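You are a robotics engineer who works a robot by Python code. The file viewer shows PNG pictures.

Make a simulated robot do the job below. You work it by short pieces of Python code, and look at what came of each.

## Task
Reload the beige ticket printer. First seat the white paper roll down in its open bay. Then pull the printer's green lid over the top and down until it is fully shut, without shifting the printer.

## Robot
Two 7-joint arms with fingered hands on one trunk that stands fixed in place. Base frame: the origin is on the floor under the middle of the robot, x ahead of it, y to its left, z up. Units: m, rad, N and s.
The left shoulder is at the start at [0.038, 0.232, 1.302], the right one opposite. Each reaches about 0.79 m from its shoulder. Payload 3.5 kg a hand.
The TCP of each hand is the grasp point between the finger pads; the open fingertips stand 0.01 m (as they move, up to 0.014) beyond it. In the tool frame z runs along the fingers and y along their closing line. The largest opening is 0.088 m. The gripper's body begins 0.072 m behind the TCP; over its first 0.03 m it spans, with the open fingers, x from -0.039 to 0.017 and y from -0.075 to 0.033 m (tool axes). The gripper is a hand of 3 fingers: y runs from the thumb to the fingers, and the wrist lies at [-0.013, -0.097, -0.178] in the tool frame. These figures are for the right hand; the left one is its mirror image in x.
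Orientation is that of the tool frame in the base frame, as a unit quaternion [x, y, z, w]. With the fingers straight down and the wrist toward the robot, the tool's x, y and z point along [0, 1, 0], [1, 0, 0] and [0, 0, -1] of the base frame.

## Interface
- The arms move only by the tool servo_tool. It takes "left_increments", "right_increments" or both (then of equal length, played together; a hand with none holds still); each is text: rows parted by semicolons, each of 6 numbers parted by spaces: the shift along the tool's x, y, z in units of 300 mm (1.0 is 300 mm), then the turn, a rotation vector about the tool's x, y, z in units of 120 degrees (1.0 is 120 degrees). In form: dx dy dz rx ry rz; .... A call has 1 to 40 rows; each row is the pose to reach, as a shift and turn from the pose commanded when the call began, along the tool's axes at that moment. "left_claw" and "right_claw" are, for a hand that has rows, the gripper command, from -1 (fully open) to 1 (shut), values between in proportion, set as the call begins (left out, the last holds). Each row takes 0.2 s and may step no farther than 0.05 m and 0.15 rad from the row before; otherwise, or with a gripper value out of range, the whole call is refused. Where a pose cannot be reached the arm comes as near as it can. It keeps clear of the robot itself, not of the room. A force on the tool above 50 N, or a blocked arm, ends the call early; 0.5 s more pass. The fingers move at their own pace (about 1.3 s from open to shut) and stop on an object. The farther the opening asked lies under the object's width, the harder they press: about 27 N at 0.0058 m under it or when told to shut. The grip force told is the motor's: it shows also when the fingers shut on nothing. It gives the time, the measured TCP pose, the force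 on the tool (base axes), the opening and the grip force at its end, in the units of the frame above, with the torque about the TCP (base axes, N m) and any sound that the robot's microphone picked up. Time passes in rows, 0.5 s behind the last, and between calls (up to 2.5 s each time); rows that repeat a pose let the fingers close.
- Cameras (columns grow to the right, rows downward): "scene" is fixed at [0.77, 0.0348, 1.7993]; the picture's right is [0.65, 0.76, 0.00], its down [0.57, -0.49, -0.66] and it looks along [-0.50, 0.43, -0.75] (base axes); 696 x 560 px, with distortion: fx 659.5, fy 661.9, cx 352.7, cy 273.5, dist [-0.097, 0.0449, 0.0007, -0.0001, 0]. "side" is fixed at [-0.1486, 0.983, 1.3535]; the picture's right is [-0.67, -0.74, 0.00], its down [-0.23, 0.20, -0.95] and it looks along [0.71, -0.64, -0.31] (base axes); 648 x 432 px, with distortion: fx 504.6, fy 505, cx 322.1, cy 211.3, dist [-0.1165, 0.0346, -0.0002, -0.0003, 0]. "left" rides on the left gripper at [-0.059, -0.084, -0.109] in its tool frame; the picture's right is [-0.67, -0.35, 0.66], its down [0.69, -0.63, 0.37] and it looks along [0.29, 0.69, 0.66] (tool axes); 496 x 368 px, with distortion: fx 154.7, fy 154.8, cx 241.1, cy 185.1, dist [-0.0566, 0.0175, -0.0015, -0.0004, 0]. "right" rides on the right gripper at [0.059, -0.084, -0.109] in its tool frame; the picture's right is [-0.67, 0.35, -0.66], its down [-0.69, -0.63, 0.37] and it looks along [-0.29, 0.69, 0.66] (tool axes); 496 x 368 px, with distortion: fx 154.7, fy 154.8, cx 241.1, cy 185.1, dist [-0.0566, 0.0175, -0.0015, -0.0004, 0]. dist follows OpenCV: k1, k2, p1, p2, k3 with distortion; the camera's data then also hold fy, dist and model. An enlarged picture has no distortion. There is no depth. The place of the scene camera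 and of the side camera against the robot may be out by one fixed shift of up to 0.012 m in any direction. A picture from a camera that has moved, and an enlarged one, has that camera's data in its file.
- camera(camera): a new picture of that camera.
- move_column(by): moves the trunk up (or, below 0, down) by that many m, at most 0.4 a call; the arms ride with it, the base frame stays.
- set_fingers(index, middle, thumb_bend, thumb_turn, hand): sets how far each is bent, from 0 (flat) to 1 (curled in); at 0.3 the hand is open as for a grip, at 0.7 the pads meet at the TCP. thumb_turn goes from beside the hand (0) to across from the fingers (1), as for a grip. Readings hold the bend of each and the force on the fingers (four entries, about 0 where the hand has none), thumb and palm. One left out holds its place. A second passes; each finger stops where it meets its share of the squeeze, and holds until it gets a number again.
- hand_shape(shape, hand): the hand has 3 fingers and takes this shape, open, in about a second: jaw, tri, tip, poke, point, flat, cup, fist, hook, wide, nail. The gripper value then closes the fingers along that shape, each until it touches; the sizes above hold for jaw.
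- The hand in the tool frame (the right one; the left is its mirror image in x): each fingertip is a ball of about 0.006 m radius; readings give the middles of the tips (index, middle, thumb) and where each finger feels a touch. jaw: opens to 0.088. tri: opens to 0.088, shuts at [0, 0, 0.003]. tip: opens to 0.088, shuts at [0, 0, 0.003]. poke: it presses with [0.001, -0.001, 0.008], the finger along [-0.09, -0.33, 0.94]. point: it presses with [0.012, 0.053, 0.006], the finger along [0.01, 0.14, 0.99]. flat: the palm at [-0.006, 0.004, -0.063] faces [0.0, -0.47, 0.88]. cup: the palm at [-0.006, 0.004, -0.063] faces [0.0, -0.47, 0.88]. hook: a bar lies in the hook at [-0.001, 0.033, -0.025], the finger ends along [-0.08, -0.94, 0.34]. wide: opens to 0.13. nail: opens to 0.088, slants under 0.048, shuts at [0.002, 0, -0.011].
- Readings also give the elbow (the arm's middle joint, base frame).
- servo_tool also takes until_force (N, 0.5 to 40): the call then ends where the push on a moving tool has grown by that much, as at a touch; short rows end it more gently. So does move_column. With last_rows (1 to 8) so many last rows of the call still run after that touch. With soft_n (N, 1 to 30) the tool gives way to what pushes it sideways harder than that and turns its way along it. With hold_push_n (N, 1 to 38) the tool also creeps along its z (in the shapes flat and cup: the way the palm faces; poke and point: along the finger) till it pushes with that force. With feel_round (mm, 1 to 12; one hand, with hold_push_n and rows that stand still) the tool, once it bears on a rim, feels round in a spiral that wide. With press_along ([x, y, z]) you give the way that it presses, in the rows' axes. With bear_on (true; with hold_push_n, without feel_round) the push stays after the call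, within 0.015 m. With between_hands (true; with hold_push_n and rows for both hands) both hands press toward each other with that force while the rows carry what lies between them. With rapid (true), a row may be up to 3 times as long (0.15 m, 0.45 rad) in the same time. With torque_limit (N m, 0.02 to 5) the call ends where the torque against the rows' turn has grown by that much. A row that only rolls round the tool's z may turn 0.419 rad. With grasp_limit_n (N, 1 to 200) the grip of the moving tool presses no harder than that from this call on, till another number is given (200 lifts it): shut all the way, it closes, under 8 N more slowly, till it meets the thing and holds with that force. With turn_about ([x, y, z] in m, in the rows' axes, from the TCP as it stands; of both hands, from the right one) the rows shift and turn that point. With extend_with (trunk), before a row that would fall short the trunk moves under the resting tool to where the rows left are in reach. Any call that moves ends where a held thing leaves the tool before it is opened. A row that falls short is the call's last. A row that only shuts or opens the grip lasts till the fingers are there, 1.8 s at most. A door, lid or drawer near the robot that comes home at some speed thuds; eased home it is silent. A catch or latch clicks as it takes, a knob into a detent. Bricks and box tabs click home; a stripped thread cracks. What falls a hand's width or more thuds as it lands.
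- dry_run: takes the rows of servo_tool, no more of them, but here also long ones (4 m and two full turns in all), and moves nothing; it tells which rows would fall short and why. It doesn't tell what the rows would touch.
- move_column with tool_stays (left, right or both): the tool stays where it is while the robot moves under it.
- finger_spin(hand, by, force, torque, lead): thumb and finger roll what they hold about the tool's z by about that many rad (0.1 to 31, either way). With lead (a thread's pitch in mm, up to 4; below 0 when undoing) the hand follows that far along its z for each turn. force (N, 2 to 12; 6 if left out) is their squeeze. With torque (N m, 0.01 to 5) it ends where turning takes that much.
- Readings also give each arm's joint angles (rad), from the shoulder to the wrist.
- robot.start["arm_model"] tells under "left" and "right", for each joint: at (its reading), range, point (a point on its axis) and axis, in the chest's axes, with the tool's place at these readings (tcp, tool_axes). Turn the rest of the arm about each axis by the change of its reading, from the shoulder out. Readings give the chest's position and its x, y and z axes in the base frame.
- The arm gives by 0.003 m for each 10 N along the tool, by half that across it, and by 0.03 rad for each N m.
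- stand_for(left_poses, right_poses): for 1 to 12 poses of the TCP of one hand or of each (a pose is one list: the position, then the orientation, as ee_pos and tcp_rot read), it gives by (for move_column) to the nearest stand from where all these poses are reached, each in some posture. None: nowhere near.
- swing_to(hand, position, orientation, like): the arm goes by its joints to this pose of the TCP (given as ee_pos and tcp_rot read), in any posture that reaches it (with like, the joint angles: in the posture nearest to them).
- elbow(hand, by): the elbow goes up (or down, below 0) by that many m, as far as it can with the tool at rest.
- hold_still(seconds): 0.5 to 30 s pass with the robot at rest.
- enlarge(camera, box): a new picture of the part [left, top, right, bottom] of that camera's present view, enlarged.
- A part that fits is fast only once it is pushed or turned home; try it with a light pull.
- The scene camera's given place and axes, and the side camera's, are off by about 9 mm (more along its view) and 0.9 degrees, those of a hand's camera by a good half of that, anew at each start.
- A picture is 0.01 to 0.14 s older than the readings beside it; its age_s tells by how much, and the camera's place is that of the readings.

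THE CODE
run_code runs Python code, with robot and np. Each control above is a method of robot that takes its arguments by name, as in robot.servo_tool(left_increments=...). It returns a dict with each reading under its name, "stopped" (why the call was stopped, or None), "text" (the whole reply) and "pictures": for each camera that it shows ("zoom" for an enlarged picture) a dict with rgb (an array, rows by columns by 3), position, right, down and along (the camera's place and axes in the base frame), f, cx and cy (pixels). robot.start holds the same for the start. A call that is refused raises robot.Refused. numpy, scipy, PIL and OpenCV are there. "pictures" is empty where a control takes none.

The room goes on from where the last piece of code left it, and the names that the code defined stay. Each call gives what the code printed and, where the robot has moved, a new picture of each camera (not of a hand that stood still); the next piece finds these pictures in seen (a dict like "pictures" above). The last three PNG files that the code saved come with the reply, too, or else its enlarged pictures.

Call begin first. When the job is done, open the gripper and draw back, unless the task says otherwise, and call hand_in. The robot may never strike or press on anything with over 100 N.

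Request:
begin()

```text
The code runs in /workdir/runs/start0.
time_s: 0.0
left_ee_pos: [0.3384, 0.448, 1.297]
left_tcp_rot: [0.707, 0.707, -0.001, 0.0]
left_force: [-0.7, -0.3, -0.2]
left_moment: [0.01, 0.06, 0.0]
left_finger_gap: 0.0876
left_gripper_force: 0.1
left_shape: jaw
left_bend: [0.3, 0.3, 0.3, 0.97]
left_finger forces: [0.0, 0.1, 0.0, 0.0, 0.0, 0.0]
left_fingertips: [[-0.005, 0.0497, 0.003], [0.0087, 0.0504, 0.0037], [0.0001, -0.0501, 0.0008]]
left_joint angles: [2.009, 0.188, 1.525, 2.068, 0.731, 2.489, 0.401]
left_elbow: [0.3144, 0.1879, 1.4161]
right_ee_pos: [0.4432, 0.0237, 1.2394]
right_tcp_rot: [0.708, 0.707, 0.0, -0.001]
right_force: [-0.6, 0.9, -0.2]
right_moment: [-0.01, 0.06, 0.01]
right_finger_gap: 0.0874
right_gripper_force: 0.0
right_shape: jaw
right_bend: [0.3, 0.3, 0.3, 0.97]
right_finger forces: [0.0, 0.0, 0.1, 0.0, 0.0, 0.0]
right_fingertips: [[0.0054, 0.0486, 0.0024], [-0.0098, 0.0503, 0.003], [-0.0003, -0.0501, 0.0012]]
right_joint angles: [1.97, 0.665, -1.374, 1.813, -2.346, 1.799, -2.108]
right_elbow: [0.3102, -0.273, 1.43]
trunk travel left (down, up): [-0.35, 0.105]
chest position: [-0.0175, -0.0002, 1.2752]
chest axes: [[0.9995, -0.0002, -0.033], [0.0002, 1.0, -0.0007], [0.033, 0.0007, 0.9995]]
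at 0 s; pictures: scene, right, left, side
```

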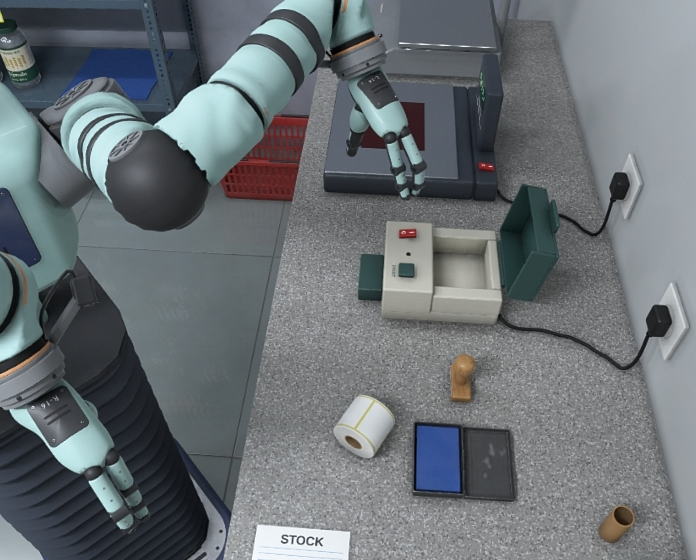

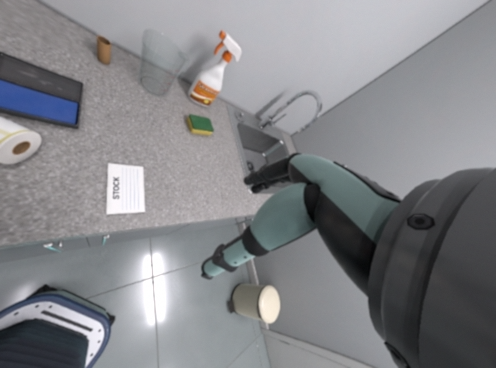

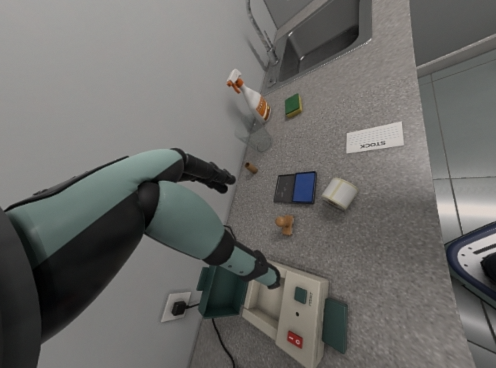

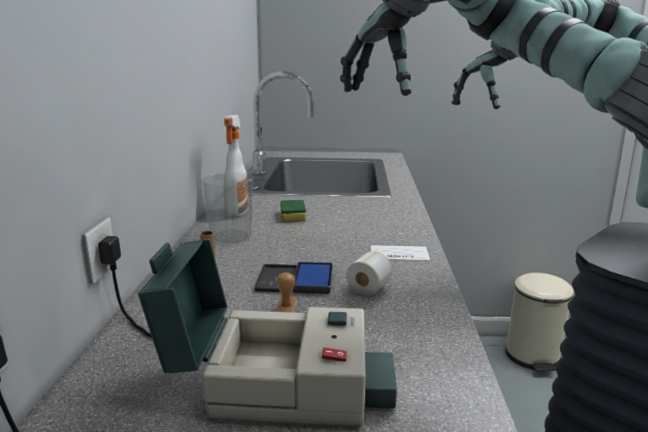

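```python
import pprint
s=robot.start
for k,v in s.items():
    if k=='pictures':
        for c,p in v.items():
            print(c,{a:(b if a!='rgb' else b.shape) for a,b in p.items()})
    elif k!='text': print(k,v)
from PIL import Image
z1=robot.enlarge(camera='scene',box=[340,170,580,350])
z2=robot.enlarge(camera='scene',box=[310,370,430,470])
z3=robot.enlarge(camera='side',box=[120,220,420,432])
for z in (z1,z2,z3):
    print({a:(b if a!='rgb' else b.shape) for a,b in z['pictures']['zoom'].items()})
```

```text
stopped None
time_s 0.0
left_ee_pos [0.3384, 0.448, 1.297]
left_tcp_rot [0.707, 0.707, -0.001, 0.0]
left_force [-0.7, -0.3, -0.2]
left_moment [0.01, 0.06, 0.0]
left_finger_gap 0.0876
left_gripper_force 0.1
left_shape jaw
left_bend [0.3, 0.3, 0.3, 0.97]
left_finger forces [0.0, 0.1, 0.0, 0.0, 0.0, 0.0]
left_fingertips [[-0.005, 0.0497, 0.003], [0.0087, 0.0504, 0.0037], [0.0001, -0.0501, 0.0008]]
left_joint angles [2.009, 0.188, 1.525, 2.068, 0.731, 2.489, 0.401]
left_elbow [0.3144, 0.1879, 1.4161]
right_ee_pos [0.4432, 0.0237, 1.2394]
right_tcp_rot [0.708, 0.707, 0.0, -0.001]
right_force [-0.6, 0.9, -0.2]
right_moment [-0.01, 0.06, 0.01]
right_finger_gap 0.0874
right_gripper_force 0.0
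right_shape jaw
right_bend [0.3, 0.3, 0.3, 0.97]
right_finger forces [0.0, 0.0, 0.1, 0.0, 0.0, 0.0]
right_fingertips [[0.0054, 0.0486, 0.0024], [-0.0098, 0.0503, 0.003], [-0.0003, -0.0501, 0.0012]]
right_joint angles [1.97, 0.665, -1.374, 1.813, -2.346, 1.799, -2.108]
right_elbow [0.3102, -0.273, 1.43]
trunk travel left (down, up) [-0.35, 0.105]
chest position [-0.0175, -0.0002, 1.2752]
chest axes [[0.9995, -0.0002, -0.033], [0.0002, 1.0, -0.0007], [0.033, 0.0007, 0.9995]]
scene {'position': array([0.77  , 0.0348, 1.7993]), 'right': array([0.6529, 0.7574, 0.    ]), 'down': array([ 0.5697, -0.491 , -0.6591]), 'along': array([-0.4992,  0.4303, -0.7521]), 'f': 659.5, 'cx': 352.7, 'cy': 273.5, 'fy': 661.9, 'dist': array([-0.097 ,  0.0449,  0.0007, -0.0001,  0.    ]), 'model': 'radial', 'age_s': 0.036, 'rgb': (560, 696, 3)}
right {'position': array([0.3595, 0.083 , 1.3492]), 'right': array([ 0.3507, -0.6699,  0.6544]), 'down': array([-0.6302, -0.6857, -0.3643]), 'along': array([ 0.6928, -0.2846, -0.6626]), 'f': 154.7, 'cx': 241.1, 'cy': 185.1, 'fy': 154.8, 'dist': array([-0.0566,  0.0175, -0.0015, -0.0004,  0.    ]), 'model': 'radial', 'age_s': 0.035, 'rgb': (368, 496, 3)}
left {'position': array([0.2551, 0.3891, 1.4068]), 'right': array([-0.3485, -0.6708, -0.6546]), 'down': array([-0.6296,  0.6849, -0.3666]), 'along': array([ 0.6944,  0.2844, -0.6611]), 'f': 154.7, 'cx': 241.1, 'cy': 185.1, 'fy': 154.8, 'dist': array([-0.0566,  0.0175, -0.0015, -0.0004,  0.    ]), 'model': 'radial', 'age_s': 0.038, 'rgb': (368, 496, 3)}
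side {'position': array([-0.1486,  0.983 ,  1.3535]), 'right': array([-0.6673, -0.7448,  0.    ]), 'down': array([-0.2289,  0.205 , -0.9516]), 'along': array([ 0.7088, -0.635 , -0.3073]), 'f': 504.6, 'cx': 322.1, 'cy': 211.3, 'fy': 505.0, 'dist': array([-0.1165,  0.0346, -0.0002, -0.0003,  0.    ]), 'model': 'radial', 'age_s': 0.035, 'rgb': (432, 648, 3)}
arm_model {'left': {'at': [2.00905, 0.18832, 1.52472, 2.06874, 0.73042, 2.48866, 0.40055], 'range': [[-1.15192, 2.96706], [-0.40143, 2.56563], [-2.56563, 2.56563], [0.03491, 2.51327], [-2.86234, 2.86234], [-2.86234, 2.86234], [-3.00197, 3.00197]], 'point': [[0.0368, 0.1721, 0.0013], [0.0548, 0.2311, 0.0284], [0.136, 0.2102, 0.062], [0.3278, 0.188, 0.1514], [0.3189, 0.2791, 0.1803], [0.2492, 0.458, 0.2105], [0.2838, 0.458, 0.1678]], 'axis': [[0.0007, -0.9551, -0.2962], [-0.4265, -0.2682, 0.8638], [-0.8989, 0.2314, -0.372], [-0.4307, -0.311, 0.8472], [0.3587, -0.9204, -0.1555], [-0.5768, -0.7979, 0.1752], [-0.6293, -0.0013, 0.7772]], 'slides': [False, False, False, False, False, False, False], 'tcp': [0.3522, 0.4456, 0.0362], 'tool_axes': [[-0.0005, 1.0, 0.0013], [0.9994, 0.0004, 0.0348], [0.0348, 0.0013, -0.9994]]}, 'right': {'at': [1.9703, 0.66532, -1.37288, 1.8141, -2.34625, 1.79874, -2.10871], 'range': [[-1.15192, 2.96706], [-0.40143, 2.56563], [-2.56563, 2.56563], [0.03491, 2.51327], [-2.86234, 2.86234], [-2.86234, 2.86234], [-3.00197, 3.00197]], 'point': [[0.0368, -0.1739, 0.001], [0.0551, -0.2332, 0.0274], [0.1328, -0.2543, 0.0685], [0.321, -0.2757, 0.1653], [0.3497, -0.1844, 0.1713], [0.3559, 0.0093, 0.1564], [0.3905, 0.0094, 0.1136]], 'axis': [[-0.0007, -0.9556, 0.2948], [0.3911, -0.2716, -0.8794], [0.8594, -0.2343, 0.4546], [-0.4482, 0.0828, 0.8901], [0.0319, 0.9966, -0.0766], [-0.2647, 0.4446, -0.8557], [0.628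, 0.0011, -0.7782]], 'slides': [False, False, False, False, False, False, False], 'tcp': [0.4587, 0.0222, -0.0181], 'tool_axes': [[-0.0003, 1.0, 0.0012], [0.9995, 0.0003, 0.0332], [0.0332, 0.0012, -0.9995]]}}
{'position': array([0.77  , 0.0348, 1.7993]), 'right': array([0.6529, 0.7574, 0.    ]), 'down': array([ 0.5697, -0.491 , -0.6591]), 'along': array([-0.4992,  0.4303, -0.7521]), 'f': 1887.3, 'cx': 36.3, 'cy': 320.2, 'age_s': 0.036, 'rgb': (562, 696, 3)}
{'position': array([0.77  , 0.0348, 1.7993]), 'right': array([0.6529, 0.7574, 0.    ]), 'down': array([ 0.5697, -0.491 , -0.6591]), 'along': array([-0.4992,  0.4303, -0.7521]), 'f': 3660.5, 'cx': 250.8, 'cy': -534.7, 'age_s': 0.036, 'rgb': (562, 696, 3)}
{'position': array([-0.1486,  0.983 ,  1.3535]), 'right': array([-0.6673, -0.7448,  0.    ]), 'down': array([-0.2289,  0.205 , -0.9516]), 'along': array([ 0.7088, -0.635 , -0.3073]), 'f': 996.8, 'cx': 432.3, 'cy': -17.3, 'age_s': 0.035, 'rgb': (436, 648, 3)}
at 0 s; pictures: 002_zoom.png, 003_zoom.png, 004_zoom.png
```

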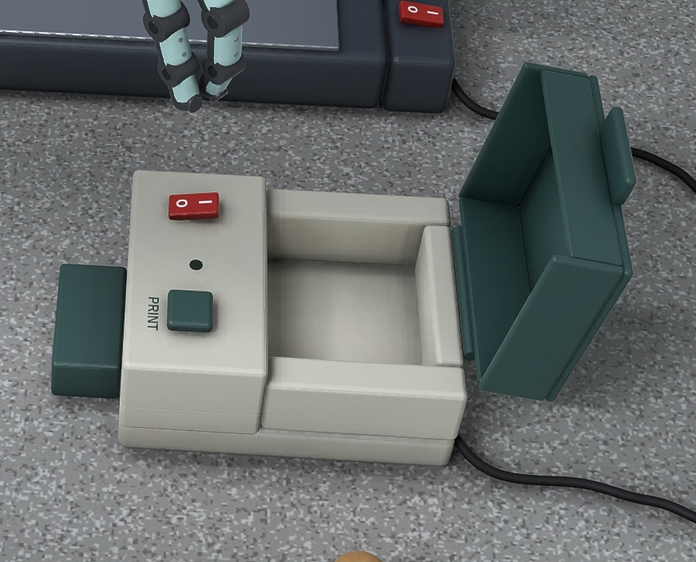

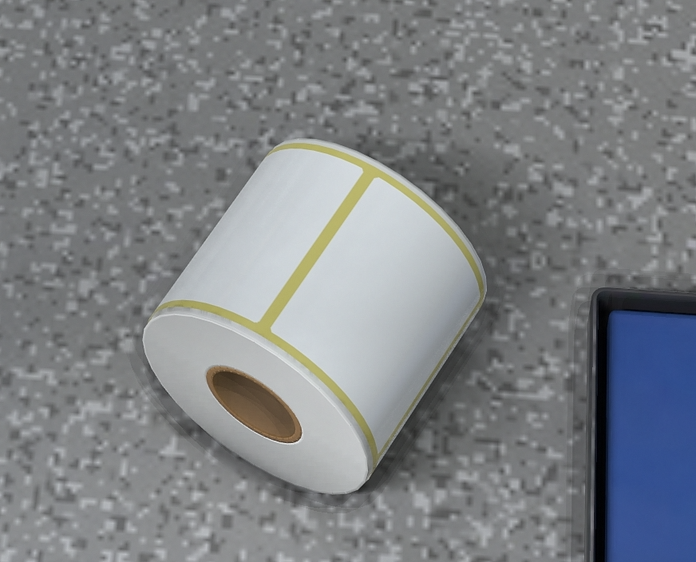

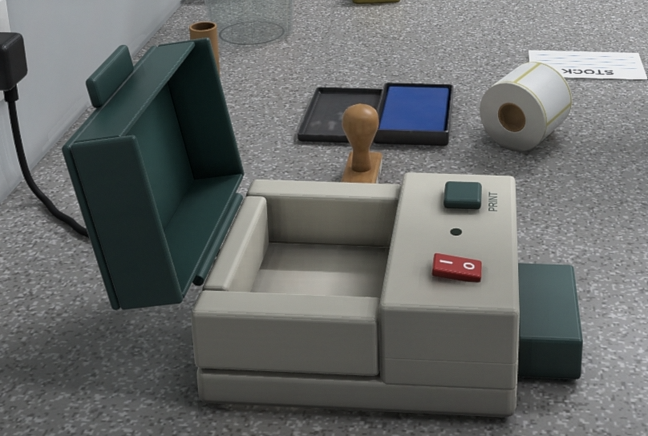

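```python
import cv2
from scipy.spatial.transform import Rotation as Rot
np.set_printoptions(precision=4,suppress=True,linewidth=150)
def Kd(p):
    K=np.array([[p['f'],0,p['cx']],[0,p.get('fy',p['f']),p['cy']],[0,0,1.]])
    d=np.array(p.get('dist',np.zeros(5)),float)
    return K,d
def ray(p,uv):
    K,d=Kd(p)
    x=cv2.undistortPointsIter(np.array([[uv]],float),K,d,None,None,(cv2.TERM_CRITERIA_COUNT|cv2.TERM_CRITERIA_EPS,100,1e-9))[0,0]
    v=np.array(p['right'])*x[0]+np.array(p['down'])*x[1]+np.array(p['along'])
    return np.array(p['position'],float),v/np.linalg.norm(v)
def proj(p,X):
    K,d=Kd(p)
    X=np.atleast_2d(np.array(X,float))-p['position']
    c=np.stack([X@p['right'],X@p['down'],X@p['along']],1)
    uv,_=cv2.projectPoints(c,np.zeros(3),np.zeros(3),K,d)
    return uv[:,0]
def tri(*obs):
    A=np.zeros((3,3));b=np.zeros(3);rs=[]
    for p,uv in obs:
        o,v=ray(p,uv);M=np.eye(3)-np.outer(v,v);A+=M;b+=M@o;rs.append((o,M))
    X=np.linalg.solve(A,b)
    return X,np.array([np.linalg.norm(M@(X-o)) for o,M in rs])
def onz(p,uv,z):
    o,v=ray(p,uv);return o+v*(z-o[2])/v[2]
Z1,Z2,Z3=[z['pictures']['zoom'] for z in (z1,z2,z3)]
S0=robot.start['pictures']
pairs={'sw':((193,205),(457,267)),'led':((196,265),(456,232)),'btn':((190,308),(463,192)),
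'ftop_far':((133,172),(518,309)),'ftop_near':((122,368),(516,176)),'mtop_far':((265,176),(381,307)),'mtop_near':((266,375),(404,174)),
'wall_far_out_front':((268,190),(378,322)),'wall_far_out_back':((449,198),(194,316)),'wall_near_out_back':((466,400),(252,181)),
'lidtip_far':((526,64),(136,136)),'lidtip_near':((555,255),(210,41)),'lidtop_far':((597,76),(65,148)),
'tray_far':((61,265),(581,341)),'tray_near':((53,362),(575,265)),
}
for k,(a,b) in pairs.items():
    X,e=tri((Z1,a),(Z3,b));print(k,X,e)
print('stamp',tri((S0['scene'],(463,364)),(Z3,(360,121))))
print('stock',tri((S0['scene'],(302,541)),(Z3,(588,73))))
print('pad',tri((S0['scene'],(438,458)),(Z3,(415,108))))
for k,uv in {'a':(254,403)}.items(): print(onz(Z2,uv,0.93))
for h,t in (('left',[(403,190),(416,192),(352,150)]),):
    print(proj(S0['scene'],[[0.3384+0.0497,0.448-0.005,1.294],[0.3384+0.0504,0.448+0.0087,1.2933],[0.3384-0.05,0.448,1.296]]))
    print(proj(S0['side'],[[0.3384+0.0497,0.448-0.005,1.294],[0.3384+0.0504,0.448+0.0087,1.2933],[0.3384-0.05,0.448,1.296]]))
```

```text
sw [0.2325 0.6211 1.0016] [0.0002 0.0002]
led [0.2661 0.591  0.9979] [0.0002 0.0002]
btn [0.2919 0.5605 1.0048] [0.0005 0.0005]
ftop_far [0.1845 0.6175 0.9957] [0.0003 0.0003]
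ftop_near [0.2939 0.5063 0.9965] [0.0012 0.0012]
mtop_far [0.2391 0.6756 0.9957] [0. 0.]
mtop_near [0.3501 0.564  0.9962] [0. 0.]
wall_far_out_front [0.2415 0.6767 0.9848] [0.0004 0.0004]
wall_far_out_back [0.3183 0.7546 0.9851] [0.0006 0.0006]
wall_near_out_back [0.4302 0.6426 0.9861] [0.0011 0.0011]
lidtip_far [0.3399 0.7684 1.099 ] [0.0006 0.0006]
lidtip_near [0.4439 0.6631 1.0992] [0.0008 0.0008]
lidtop_far [0.3677 0.7987 1.0912] [0.0004 0.0004]
tray_far [0.1806 0.563  0.9479] [0. 0.]
tray_near [0.2361 0.5059 0.9499] [0.0015 0.0015]
stamp (array([0.4677, 0.5124, 0.9797]), array([0.001, 0.001]))
stock (array([0.4957, 0.179 , 0.9203]), array([0.0029, 0.0029]))
pad (array([0.5345, 0.3956, 0.9325]), array([0.0012, 0.0012]))
[0.4371 0.3229 0.93  ]
[[405.4586 198.3214]
 [414.4846 193.8111]
 [351.4778 153.0372]]
[[351.8594  91.6369]
 [344.9008  92.5674]
 [402.179   95.0354]]
at 0 s; pictures: none, as the robot has not moved
```

```python
za=robot.enlarge(camera='scene',box=[420,210,530,320])['pictures']['zoom']
zb=robot.enlarge(camera='side',box=[190,290,330,400])['pictures']['zoom']
zc=robot.enlarge(camera='side',box=[330,238,410,305])['pictures']['zoom']
print(za['rgb'].shape,zb['rgb'].shape,zc['rgb'].shape)
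```

```text
(562, 696, 3) (436, 648, 3) (436, 648, 3)
at 0 s; pictures: 005_zoom.png, 006_zoom.png, 007_zoom.png
```

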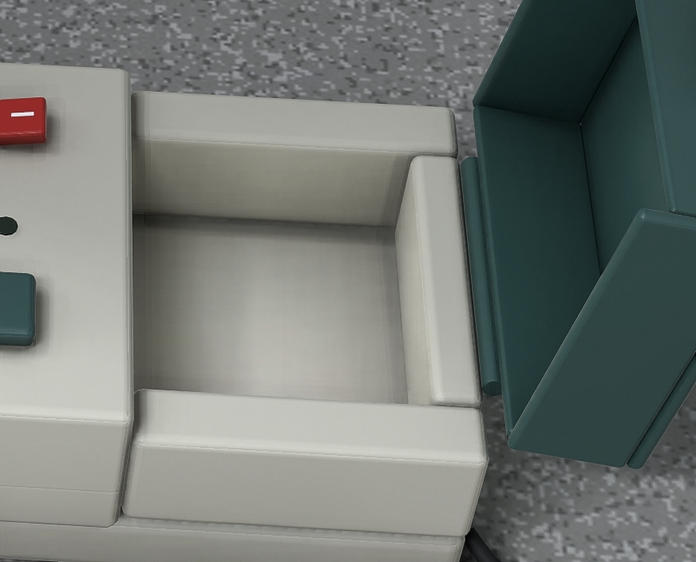

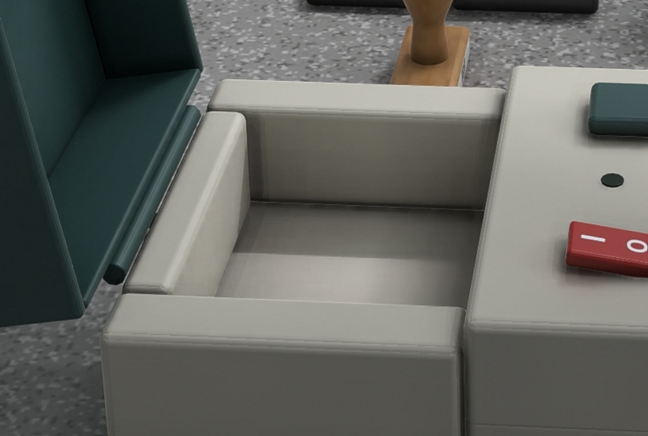

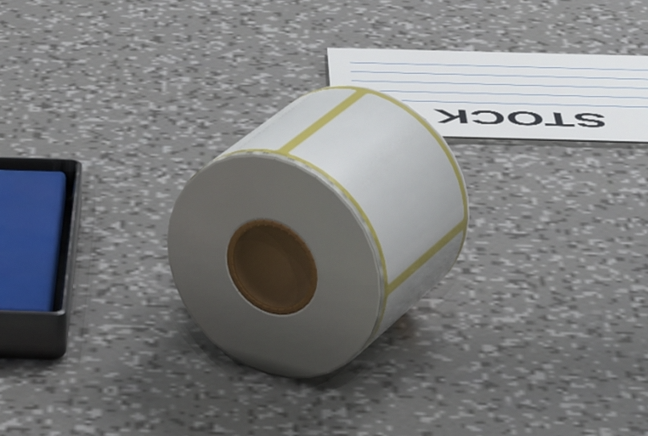

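```python
A,e=tri((Z2,(263,328)),(zc,(362,92)));print(A,e)
B,e=tri((Z2,(368,172)),(zc,(284,153)));print(B,e,np.linalg.norm(A-B),np.degrees(np.arctan2(*(B-A)[[1,0]])))
# fit cylinder
from scipy.optimize import least_squares
p1=[(143,340),(152,318),(180,312),(220,319),(265,340),(310,372),(350,415),(369,455),(366,483),(340,494),(290,483),(240,455),(190,415),(155,372)]
p2=[(167,245),(180,190),(215,160),(255,152),(300,166),(345,200),(377,250),(385,295),(372,345),(335,373),(290,375),(240,360),(200,322),(175,280)]
def model(x):
    c=x[:3];th=x[3];r=x[4];L=x[5]
    a=np.array([np.cos(th),np.sin(th),0]);return c,a,r,L
def res(x):
    c,a,r,L=model(x);out=[]
    for P,pts,sg,cen in ((Z2,p1,-1,(254,403)),(zc,p2,1,(272,266))):
        cc=c+a*sg*L/2
        for uv in pts:
            o,v=ray(P,uv);t=((cc-o)@a)/(v@a);out.append(np.linalg.norm(o+t*v-cc)-r)
        o,v=ray(P,cen);t=((cc-o)@a)/(v@a);out+=list((o+t*v-cc)*2)
    out.append(((A+B)/2-c)@a*3); out.append((L-np.linalg.norm(A-B)-0.004)*1)
    return np.array(out)
r=least_squares(res,[0.42,0.33,0.955,1.9,0.033,0.06]);print(r.x,np.degrees(r.x[3]),np.abs(r.fun).max())
roll=r.x
F0=np.array([0.2391,0.6756,0.9957]);F1=np.array([0.3501,0.564,0.9962])
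w=(F0-F1);w[2]=0;w/=np.linalg.norm(w);u=np.array([w[1],-w[0],0]);print(u,w)
O=(F0+F1)/2;O[2]=0
def pr(X): X=np.array(X)-O;return np.array([X@u,X@w,X[2]])
pairs2={'backwall_far_in':((413,157),(163,294)),'backwall_near_in':((431,403),(242,115)),'backwall_near_out':((477,405),(207,114)),'backwall_far_out':((456,158),(125,292)),
'hinge_near':((491,388),(194,108)),'hinge_far':((468,160),(114,275)),'lidbase_far':((475,105),(83,315)),'lidbase_near':((509,443),(200,69)),
'nearwall_in_front':((137,392),(501,117)),'farwall_in_front':((133,138),(462,309)),'farwall_out_front':((133,94),(458,349)),'farwall_out_back':((453,109),(106,339)),}
for k,(a,b) in pairs2.items():
    X,e=tri((za,a),(zb,b));print(k,X,pr(X),e)
for k,(a,b) in pairs.items():
    X,e=tri((Z1,a),(Z3,b));print(k,pr(X))
for z in (0.93,0.94,0.95,0.96):
    print(z,pr(onz(za,(396,226),z)),pr(onz(za,(135,214),z)),pr(onz(zb,(250,201),z)),pr(onz(zb,(483,210),z)))
```

```text
[0.4435 0.3177 0.9862] [0.002 0.002]
[0.4281 0.3664 0.986 ] [0.0017 0.0017] 0.05110712167443204 107.46245218956226
[0.4366 0.3418 0.9515 1.8915 0.034  0.0543] 108.37347745061476 0.0018382378567044777
[0.709  0.7052 0.    ] [-0.7052  0.709   0.    ]
backwall_far_in [0.3259 0.7277 0.9854] [0.0983 0.0545 0.9854] [0.0017 0.0017]
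backwall_near_in [0.4023 0.6493 0.9863] [ 0.0972 -0.055   0.9863] [0.0015 0.0015]
backwall_near_out [0.4121 0.659  0.9865] [ 0.1109 -0.055   0.9865] [0.0009 0.0009]
backwall_far_out [0.3354 0.737  0.9858] [0.1116 0.0543 0.9858] [0.0007 0.0007]
hinge_near [0.4123 0.6642 0.9909] [ 0.1148 -0.0515  0.9909] [0.0008 0.0008]
hinge_far [0.3407 0.737  0.9892] [0.1153 0.0506 0.9892] [0.0012 0.0012]
lidbase_far [0.326  0.7563 0.9914] [0.1185 0.0746 0.9914] [0.0008 0.0008]
lidbase_near [0.4318 0.6494 0.9936] [ 0.1181 -0.0758  0.9936] [0.0009 0.0009]
nearwall_in_front [0.3379 0.5802 0.987 ] [ 0.0028 -0.0586  0.987 ] [0.0003 0.0003]
farwall_in_front [0.2575 0.6619 0.9851] [0.0034 0.056  0.9851] [0.001 0.001]
farwall_out_front [0.2426 0.6762 0.9856] [0.0029 0.0766 0.9856] [0.0005 0.0005]
farwall_out_back [0.3189 0.7536 0.9855] [0.1115 0.0778 0.9855] [0.0001 0.0001]
sw [-0.0431  0.0447  1.0016]
led [-0.0405 -0.0004  0.9979]
btn [-0.0437 -0.0402  1.0048]
ftop_far [-0.0797  0.076   0.9957]
ftop_near [-0.0806 -0.0799  0.9965]
mtop_far [0.0001 0.0787 0.9957]
mtop_near [ 0.     -0.0787  0.9962]
wall_far_out_front [0.0025 0.0779 0.9848]
wall_far_out_back [0.1119 0.0788 0.9851]
wall_near_out_back [ 0.1122 -0.0795  0.9861]
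lidtip_far [0.1369 0.0734 1.099 ]
lidtip_near [ 0.1364 -0.0746  1.0992]
lidtop_far [0.178  0.0753 1.0912]
tray_far [-0.1209  0.0401  0.9479]
tray_near [-0.1218 -0.0395  0.9499]
0.93 [0.1003 0.0739 0.93  ] [0.0083 0.0727 0.93  ] [ 0.1052 -0.0862  0.93  ] [ 0.0125 -0.0851  0.93  ]
0.94 [0.0982 0.0644 0.94  ] [0.0073 0.0632 0.94  ] [ 0.1014 -0.0707  0.94  ] [ 0.0109 -0.0696  0.94  ]
0.95 [0.0962 0.0549 0.95  ] [0.0063 0.0537 0.95  ] [ 0.0975 -0.0552  0.95  ] [ 0.0092 -0.0542  0.95  ]
0.96 [0.0942 0.0455 0.96  ] [0.0054 0.0443 0.96  ] [ 0.0937 -0.0397  0.96  ] [ 0.0075 -0.0387  0.96  ]
at 0 s; pictures: none, as the robot has not moved
```

```python
state={'last':robot.start}
def upd(r):
    state['last']={**state['last'],**r};return r
def pose(h='left'):
    l=state['last'];return np.array(l[h+'_ee_pos'],float),Rot.from_quat(l[h+'_tcp_rot'])
def Rdown(yaw_deg):
    t=np.radians(yaw_deg);y=np.array([np.cos(t),np.sin(t),0]);z=np.array([0,0,-1.]);x=np.cross(y,z)
    return Rot.from_matrix(np.stack([x,y,z],1))
def rows_for(poses,h='left',base=None):
    p0,R0=base if base is not None else pose(h)
    out=[]
    for p,R in poses:
        d=R0.inv().apply(np.array(p)-p0)/0.3;rv=(R0.inv()*R).as_rotvec()/np.radians(120)
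        out.append(' '.join('%.5f'%v for v in np.r_[d,rv]))
    return '; '.join(out)
def interp(a,b,ds=0.02,dr=0.08,smooth=True,nmin=1):
    (p0,R0),(p1,R1)=a,b;p1=np.array(p1,float)
    rv=(R0.inv()*R1).as_rotvec()
    n=max(nmin,int(np.ceil(max(np.linalg.norm(p1-p0)/ds,np.linalg.norm(rv)/dr))))
    ts=np.arange(1,n+1)/n
    if smooth and n>3: ts=0.5*ts+0.5*(1-np.cos(np.pi*ts))/2
    return [(p0+(p1-p0)*t,R0*Rot.from_rotvec(rv*t)) for t in ts]
def brief(r,h='left'):
    print('t',r.get('time_s'),'stop',r.get('stopped'),'pos',r.get(h+'_ee_pos'),'rot',r.get(h+'_tcp_rot'),'F',r.get(h+'_force'),'M',r.get(h+'_moment'),'gap',r.get(h+'_finger_gap'),'grip',r.get(h+'_gripper_force'),'ff',r.get(h+'_finger forces'),'elb',r.get(h+'_elbow'))
    for line in r['text'].splitlines():
        if not line.startswith(('left_','right_','time_s','chest','trunk travel')): print('   >',line)
def go(p,R=None,h='left',ds=0.02,dr=0.08,claw=None,smooth=True,**kw):
    if R is None: R=pose(h)[1]
    ps=interp(pose(h),(p,R),ds,dr,smooth)
    for i in range(0,len(ps),40):
        a={h+'_increments':rows_for(ps[i:i+40],h)}
        if claw is not None: a[h+'_claw']=claw
        r=upd(robot.servo_tool(**a,**kw));brief(r,h)
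        if r['stopped']: break
    return r
def dry(poses,h='left'):
    r=robot.dry_run(**{h+'_increments':rows_for(poses,h)});print(r['text']);return r
def P(uu,ww,z): return O+u*uu+w*ww+np.array([0,0,z])
yawR=np.degrees(roll[3]);yawW=np.degrees(np.arctan2(w[1],w[0]));print(yawR,yawW,P(0.05,0,0))
rc=roll[:3]
for off in (-180,0):
    print('---',off)
    dry([(rc+[0,0,0.2],Rdown(yawR+off)),(rc+[0,0,0.02],Rdown(yawR+off)),(rc+[0,0,0.17],Rdown(yawR+off)),(P(0.05,0,1.12),Rdown(yawW+off)),(P(0.05,0,1.0),Rdown(yawW+off))])
```

```text
108.37347745061476 134.8455643106277 [0.3301 0.6551 0.    ]
--- -180
every row is in reach
left fingertips at the last pose, as now bent (base frame): [[0.361, 0.616, 1.0], [0.371, 0.625, 0.999], [0.294, 0.69, 1.001]]
--- 0
left hand would fall short: row 2, 5 (row 2: joint 6, 7 at its end (1 is at the shoulder); short by 0.036 m and 0.0 rad; another posture of the arm reaches the last pose; with extend_with the robot looks for a place from which the rows are in reach)
left fingertips at the last pose, as now bent (base frame): [[0.298, 0.692, 1.0], [0.288, 0.683, 0.999], [0.365, 0.619, 1.001]]
at 0 s; pictures: scene, side
```

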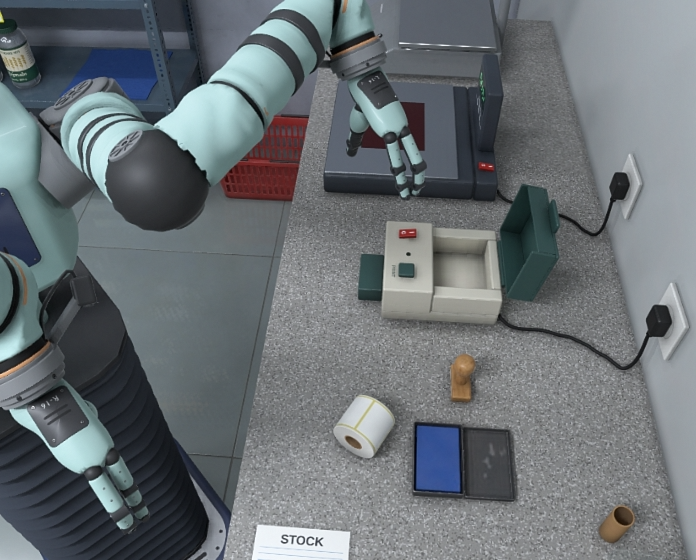

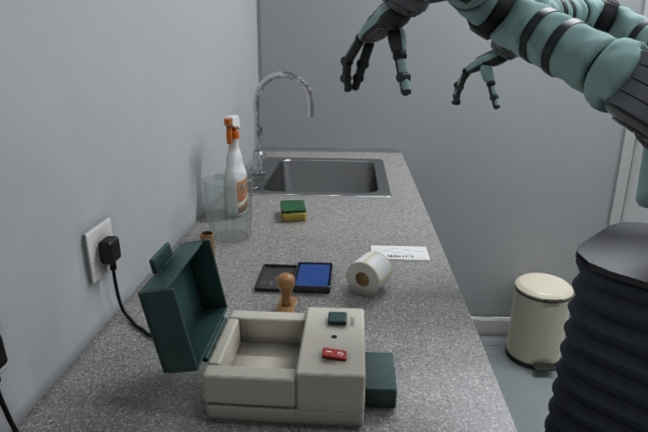

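```python
r=go(rc+[0,0,0.22],Rdown(yawR-180),ds=0.025,dr=0.09)
r=go(rc+[0,0,0.085],Rdown(yawR-180))
print(r['left_fingertips'],r['left_joint angles'])
p,R=pose()
tips=p+R.apply(np.array(r['left_fingertips']))
print(tips,proj(S0['scene'],tips),proj(S0['side'],tips))
def zoom_at(cam,X,half):
    c=proj(robot.camera(camera=cam)['pictures'][cam],X)[0]
    H,W=S0[cam]['rgb'].shape[:2]
    hx=half;hy=half*H/W
    cx=np.clip(c[0],hx,W-hx);cy=np.clip(c[1],hy,H-hy)
    return robot.enlarge(camera=cam,box=[int(cx-hx),int(cy-hy),int(cx+hx),int(cy+hy)])['pictures']['zoom']
zs=zoom_at('scene',rc+[0,0,0.05],90);zd=zoom_at('side',rc+[0,0,0.05],80)
print(proj(zs,tips),proj(zd,tips))
```

```text
t 4.0 stop None pos [0.4369, 0.3413, 1.1736] rot [0.987, 0.16, 0.0, 0.001] F [0.9, 0.1, -0.3] M [0.0, 0.0, 0.02] gap 0.0876 grip 0.1 ff [0.0, 0.0, 0.1, 0.0, 0.1, 0.1] elb [0.3132, 0.1771, 1.418]
   > left joints allow a turn about the tool's z of: [2.094, -0.175]
t 5.8 stop None pos [0.4338, 0.3413, 1.0374] rot [0.987, 0.16, 0.001, -0.001] F [-0.4, 0.6, 0.4] M [0.0, 0.01, 0.0] gap 0.0876 grip 0.0 ff [0.0, 0.0, 0.0, 0.0, 0.0, 0.0] elb [0.3349, 0.177, 1.3077]
   > left joints allow a turn about the tool's z of: [2.094, -0.698]
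[[-0.005, 0.0497, 0.003], [0.0087, 0.0504, 0.0037], [0.0001, -0.0501, 0.0008]] [1.765, 0.065, 2.238, 1.7, 1.018, 2.262, -0.34]
[[0.4448 0.2926 1.0343]
 [0.458  0.2962 1.0336]
 [0.4181 0.3889 1.0367]] [[339.46   422.8648]
 [348.2625 428.4347]
 [380.7294 367.5172]] [[384.3366 225.194 ]
 [377.8567 224.2388]
 [359.1267 240.0688]]
[[257.1309 333.8475]
 [290.955  355.3603]
 [415.4383 121.0094]] [[383.1341 122.979 ]
 [357.0178 119.1242]
 [281.7234 182.5846]]
at 6 s; pictures: scene, left, side, 014_zoom.png, 016_zoom.png
```

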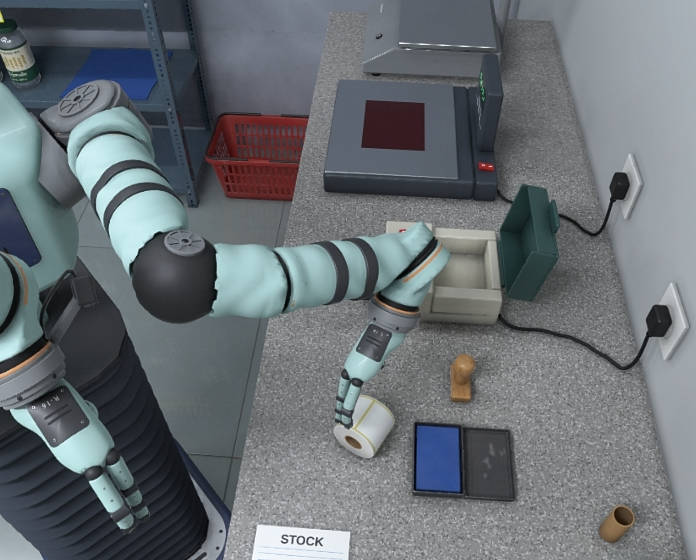

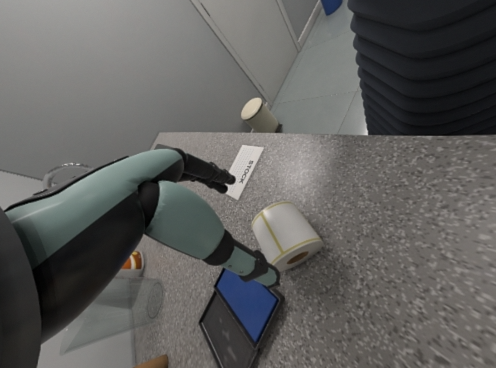

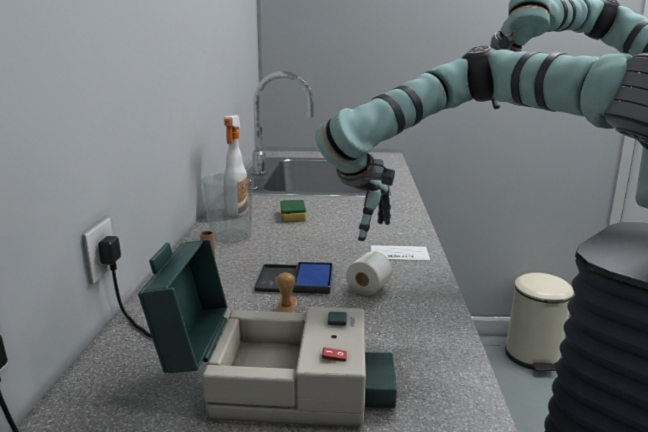

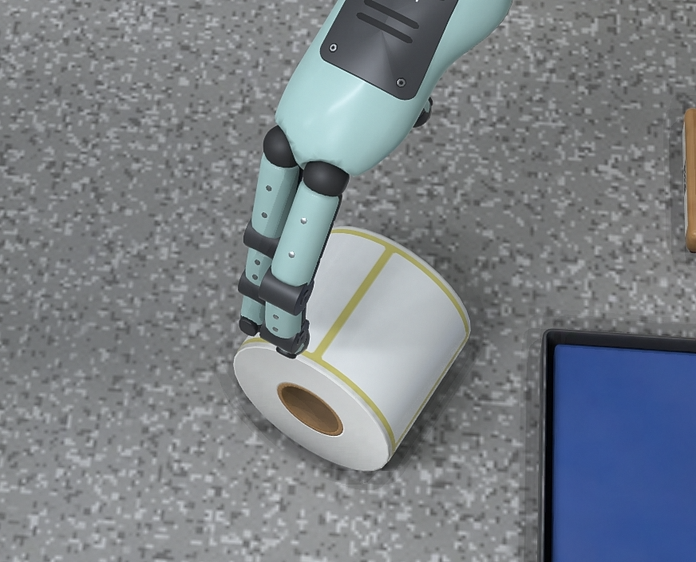

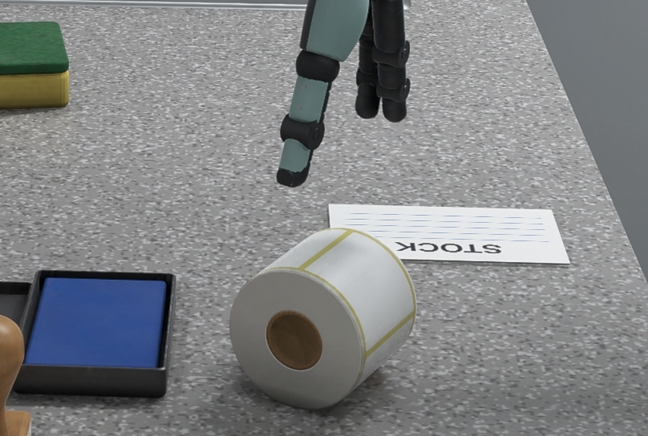

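```python
X1,e=tri((zs,(252,321)),(zd,(394,110)));print(X1-tips[0],e)
X2,e=tri((zs,(289,343)),(zd,(367,106)));print(X2-tips[1],e)
zl=robot.enlarge(camera='left',box=[200,160,350,300])['pictures']['zoom']
print(proj(zl,tips))
def overlay(Pc,sets,name):
    im=Pc['rgb'].copy()
    for X,col in sets:
        for q in proj(Pc,X):
            if np.all(np.abs(q)<5000): cv2.circle(im,(int(round(q[0])),int(round(q[1]))),2,col,-1)
    Image.fromarray(im).save(name)
def rollpts(c,a,r=0.034,L=0.0543):
    a=a/np.linalg.norm(a);b=np.cross(a,[0,0,1.]);b/=np.linalg.norm(b);d=np.cross(b,a)
    return np.array([c+s*a*L/2+r*(b*np.cos(t)+d*np.sin(t)) for s in(-1,1) for t in np.linspace(0,2*np.pi,24,endpoint=False)])
off=((tips[0]-X1)+(tips[1]-X2))/2;print(off)
aR=np.array([np.cos(roll[3]),np.sin(roll[3]),0])
overlay(zl,[(rollpts(rc,aR),(255,0,0)),(rollpts(rc+off,aR),(0,255,0)),(tips,(0,0,255))],'ov.png')
```

```text
[-0.003  -0.0015  0.0068] [0.0015 0.0015]
[-0.0025 -0.0011  0.0069] [0.0019 0.0019]
[[137.2795  51.8256]
 [119.0341  71.4671]
 [228.6938 272.1555]]
[ 0.0027  0.0013 -0.0069]
at 6 s; pictures: ov.png
```

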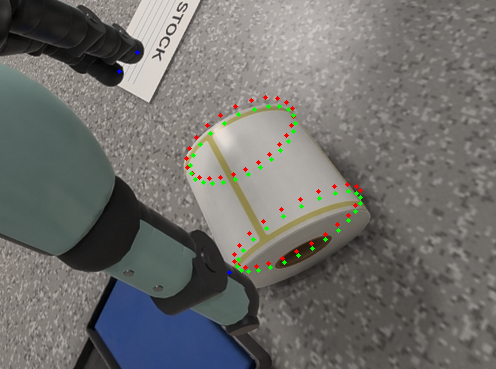

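```python
rcR=rc+off
Rg=Rdown(yawR-180)
r=go(rcR+[0,0,0.06],Rg,ds=0.012)
r=go(rcR+[0,0,0.021],Rg,ds=0.006,until_force=5)
print(rcR)
zs=zoom_at('scene',rc+[0,0,0.02],70);zd=zoom_at('side',rc+[0,0,0.02],60)
```

```text
t 6.7 stop None pos [0.4409, 0.3423, 1.0037] rot [0.987, 0.16, 0.0, 0.0] F [0.7, 0.0, 0.6] M [0.0, 0.03, 0.01] gap 0.0876 grip 0.0 ff [0.0, 0.0, 0.1, 0.0, 0.1, 0.0] elb [0.3369, 0.1803, 1.2796]
   > left joints allow a turn about the tool's z of: [2.269, -0.873]
t 8.6 stop None pos [0.4408, 0.3444, 0.9659] rot [0.987, 0.16, 0.0, 0.0] F [0.3, -0.1, 0.0] M [0.0, 0.01, -0.02] gap 0.0876 grip 0.0 ff [0.0, 0.1, 0.0, 0.1, 0.0, 0.1] elb [0.3358, 0.185, 1.2541]
   > left joints allow a turn about the tool's z of: [2.618, -0.873]
[0.4393 0.3432 0.9446]
at 9 s; pictures: scene, left, side, 022_zoom.png, 024_zoom.png
```

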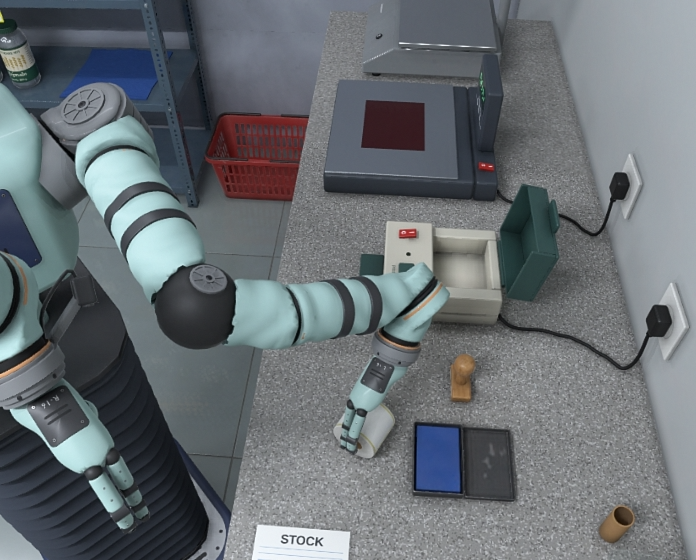

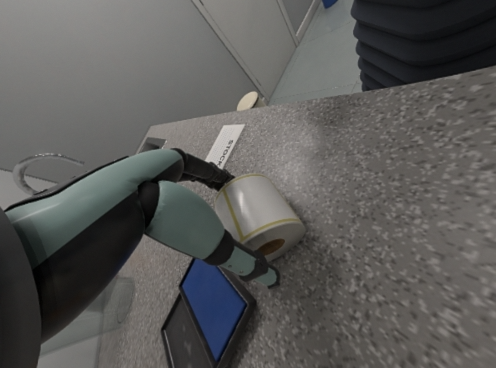

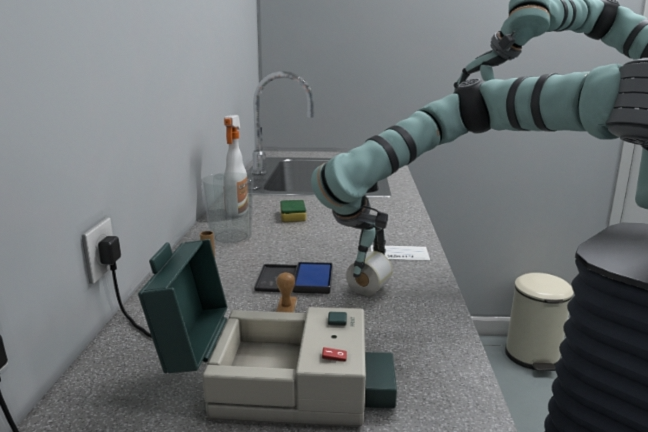

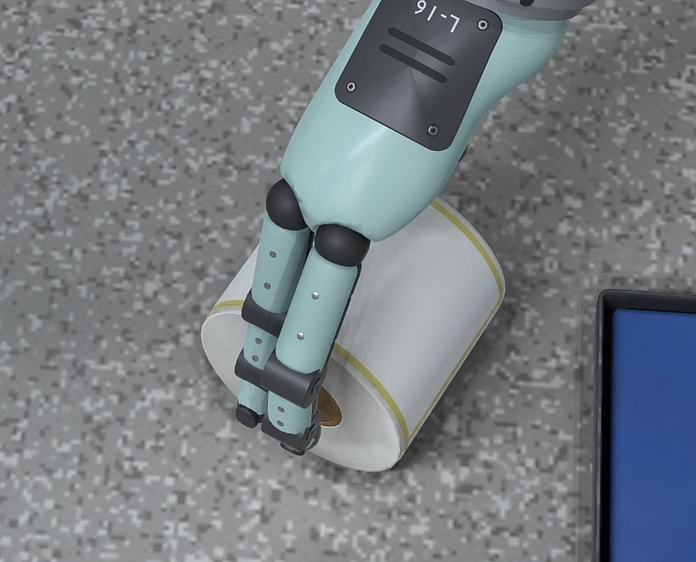

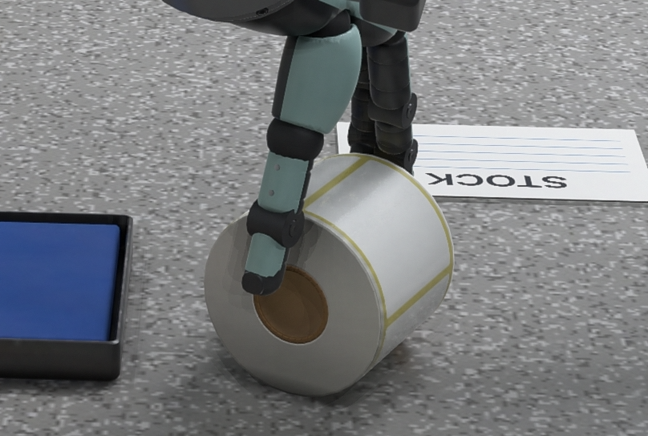

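```python
r=go(rcR+[-0.0005,0,0.021],Rg,ds=0.006)
def hold(h='left',claw=None,n=1,**kw):
    a={h+'_increments':'; '.join(['0 0 0 0 0 0']*n)}
    if claw is not None:a[h+'_claw']=claw
    r=upd(robot.servo_tool(**a,**kw));brief(r,h);return r
r=hold(claw=1,n=3,grasp_limit_n=14)
print(r['left_fingertips'])
pg,Rg_=pose()
r=go(pg+[0,0,0.03],Rg,ds=0.006)
r=upd(robot.hold_still(seconds=1));brief(r);print(r['left_fingertips'])
zs=zoom_at('scene',rc+[0,0,0.04],70);zd=zoom_at('side',rc+[0,0,0.04],60)
```

```text
t 9.3 stop None pos [0.4387, 0.3421, 0.9655] rot [0.987, 0.16, 0.0, 0.0] F [-0.5, 0.7, -0.2] M [0.0, -0.01, 0.0] gap 0.0876 grip 0.0 ff [0.1, 0.0, 0.0, 0.0, 0.0, 0.0] elb [0.3326, 0.1823, 1.2576]
   > left joints allow a turn about the tool's z of: [2.443, -0.873]
t 11.3 stop None pos [0.4388, 0.3419, 0.9655] rot [0.987, 0.16, 0.0, 0.0] F [-0.1, -0.2, -0.1] M [0.03, -0.01, 0.0] gap 0.0538 grip 13.6 ff [9.3, 4.1, 0.0, 0.0, 13.2, 0.1] elb [0.3326, 0.1823, 1.2576]
   > left joints allow a turn about the tool's z of: [2.443, -0.873]
[[-0.0046, 0.0333, 0.003], [0.0093, 0.0346, 0.0031], [0.0002, -0.0335, 0.0035]]
t 12.9 stop None pos [0.439, 0.3439, 0.9938] rot [0.987, 0.16, 0.0, 0.0] F [-0.2, 0.2, -2.1] M [-0.02, 0.01, 0.0] gap 0.0538 grip 13.8 ff [9.2, 4.3, 0.1, 0.0, 13.3, 0.1] elb [0.3384, 0.1831, 1.2783]
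   > left joints allow a turn about the tool's z of: [2.269, -0.873]
t 13.9 stop None pos [0.4391, 0.3438, 0.9937] rot [0.987, 0.16, 0.0, 0.0] F [0.1, -0.3, -2.5] M [-0.02, -0.02, 0.01] gap 0.0538 grip 14.3 ff [9.1, 4.3, 0.0, 0.1, 13.4, 0.1] elb [0.34, 0.1829, 1.2788]
[[-0.0046, 0.0333, 0.003], [0.0089, 0.0334, 0.0025], [0.0002, -0.0335, 0.0035]]
at 14 s; pictures: scene, left, side, 031_zoom.png, 033_zoom.png
```

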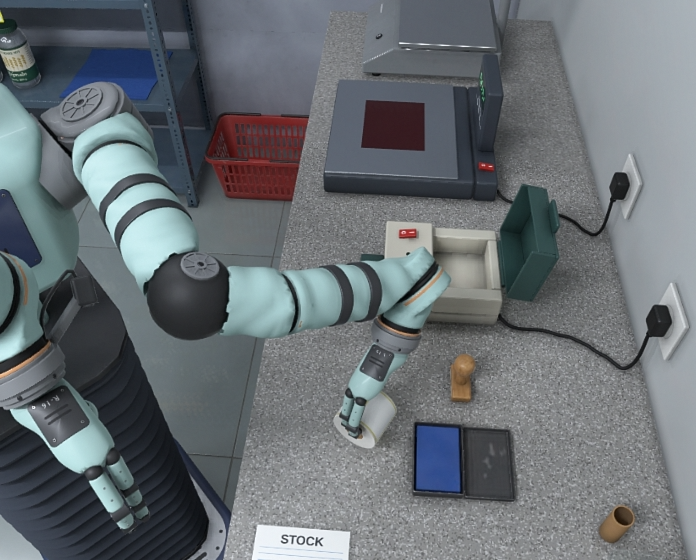

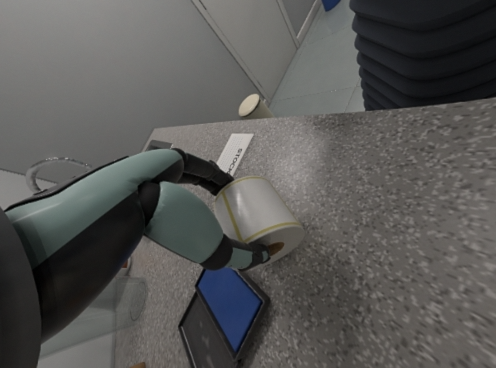

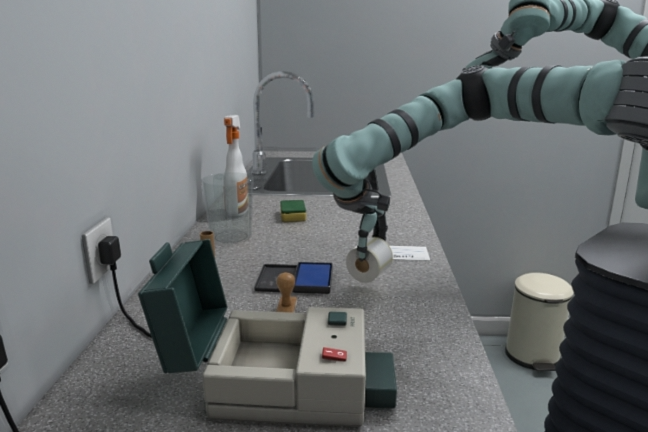

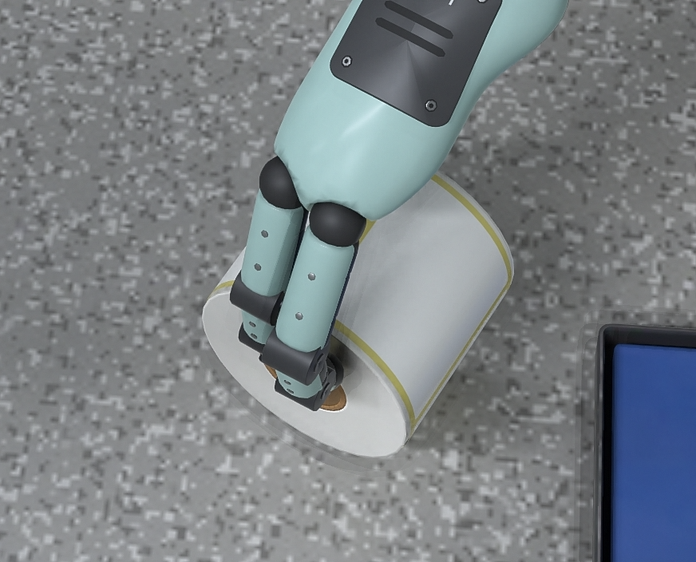

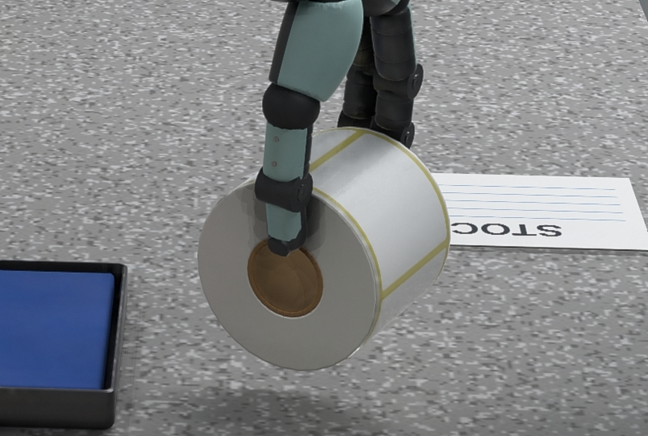

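```python
r=go(np.r_[pose()[0][:2],1.10],Rg,ds=0.015)
Rb=Rdown(yawW-180)
r=go(P(0.049,0,1.10)+off*[1,1,0],Rb,ds=0.018)
r=go(P(0.049,0,1.065)+off*[1,1,0],Rb,ds=0.01)
zs=zoom_at('scene',P(0.05,0,1.01),90);zd=zoom_at('side',P(0.05,0,1.02),110)
p,R=pose()
tips=p+R.apply(np.array(r['left_fingertips']))
print(proj(zs,tips-off),proj(zd,tips-off))
```

```text
t 15.8 stop None pos [0.4389, 0.3425, 1.1014] rot [0.987, 0.16, 0.0, 0.0] F [0.6, -0.4, -1.9] M [0.01, -0.03, 0.01] gap 0.0538 grip 14.3 ff [9.0, 4.3, 0.0, 0.0, 13.4, 0.0] elb [0.3307, 0.1742, 1.3596]
   > left joints allow a turn about the tool's z of: [1.92, -0.349]
t 20.6 stop None pos [0.3315, 0.657, 1.1013] rot [0.926, 0.377, -0.001, 0.0] F [1.3, -0.2, -2.1] M [0.0, -0.01, 0.03] gap 0.0538 grip 13.8 ff [9.1, 4.3, 0.0, 0.1, 13.4, 0.1] elb [0.2512, 0.4501, 1.3169]
   > left joints allow a turn about the tool's z of: [0.524, -2.618]
t 21.8 stop None pos [0.3326, 0.6555, 1.0656] rot [0.924, 0.382, 0.002, -0.002] F [0.3, 0.7, -1.6] M [0.01, 0.02, -0.02] gap 0.053 grip 14.0 ff [9.2, 4.9, 0.1, 0.0, 13.9, 0.0] elb [0.2571, 0.4456, 1.2923]
   > left joints allow a turn about the tool's z of: [0.524, -2.618]
[[359.3335 245.0918]
 [391.6041 247.6006]
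 [359.0381 128.4869]] [[346.3114  81.0248]
 [318.6506  80.3414]
 [315.9069 146.5622]]
at 22 s; pictures: scene, left, side, 039_zoom.png, 041_zoom.png
```

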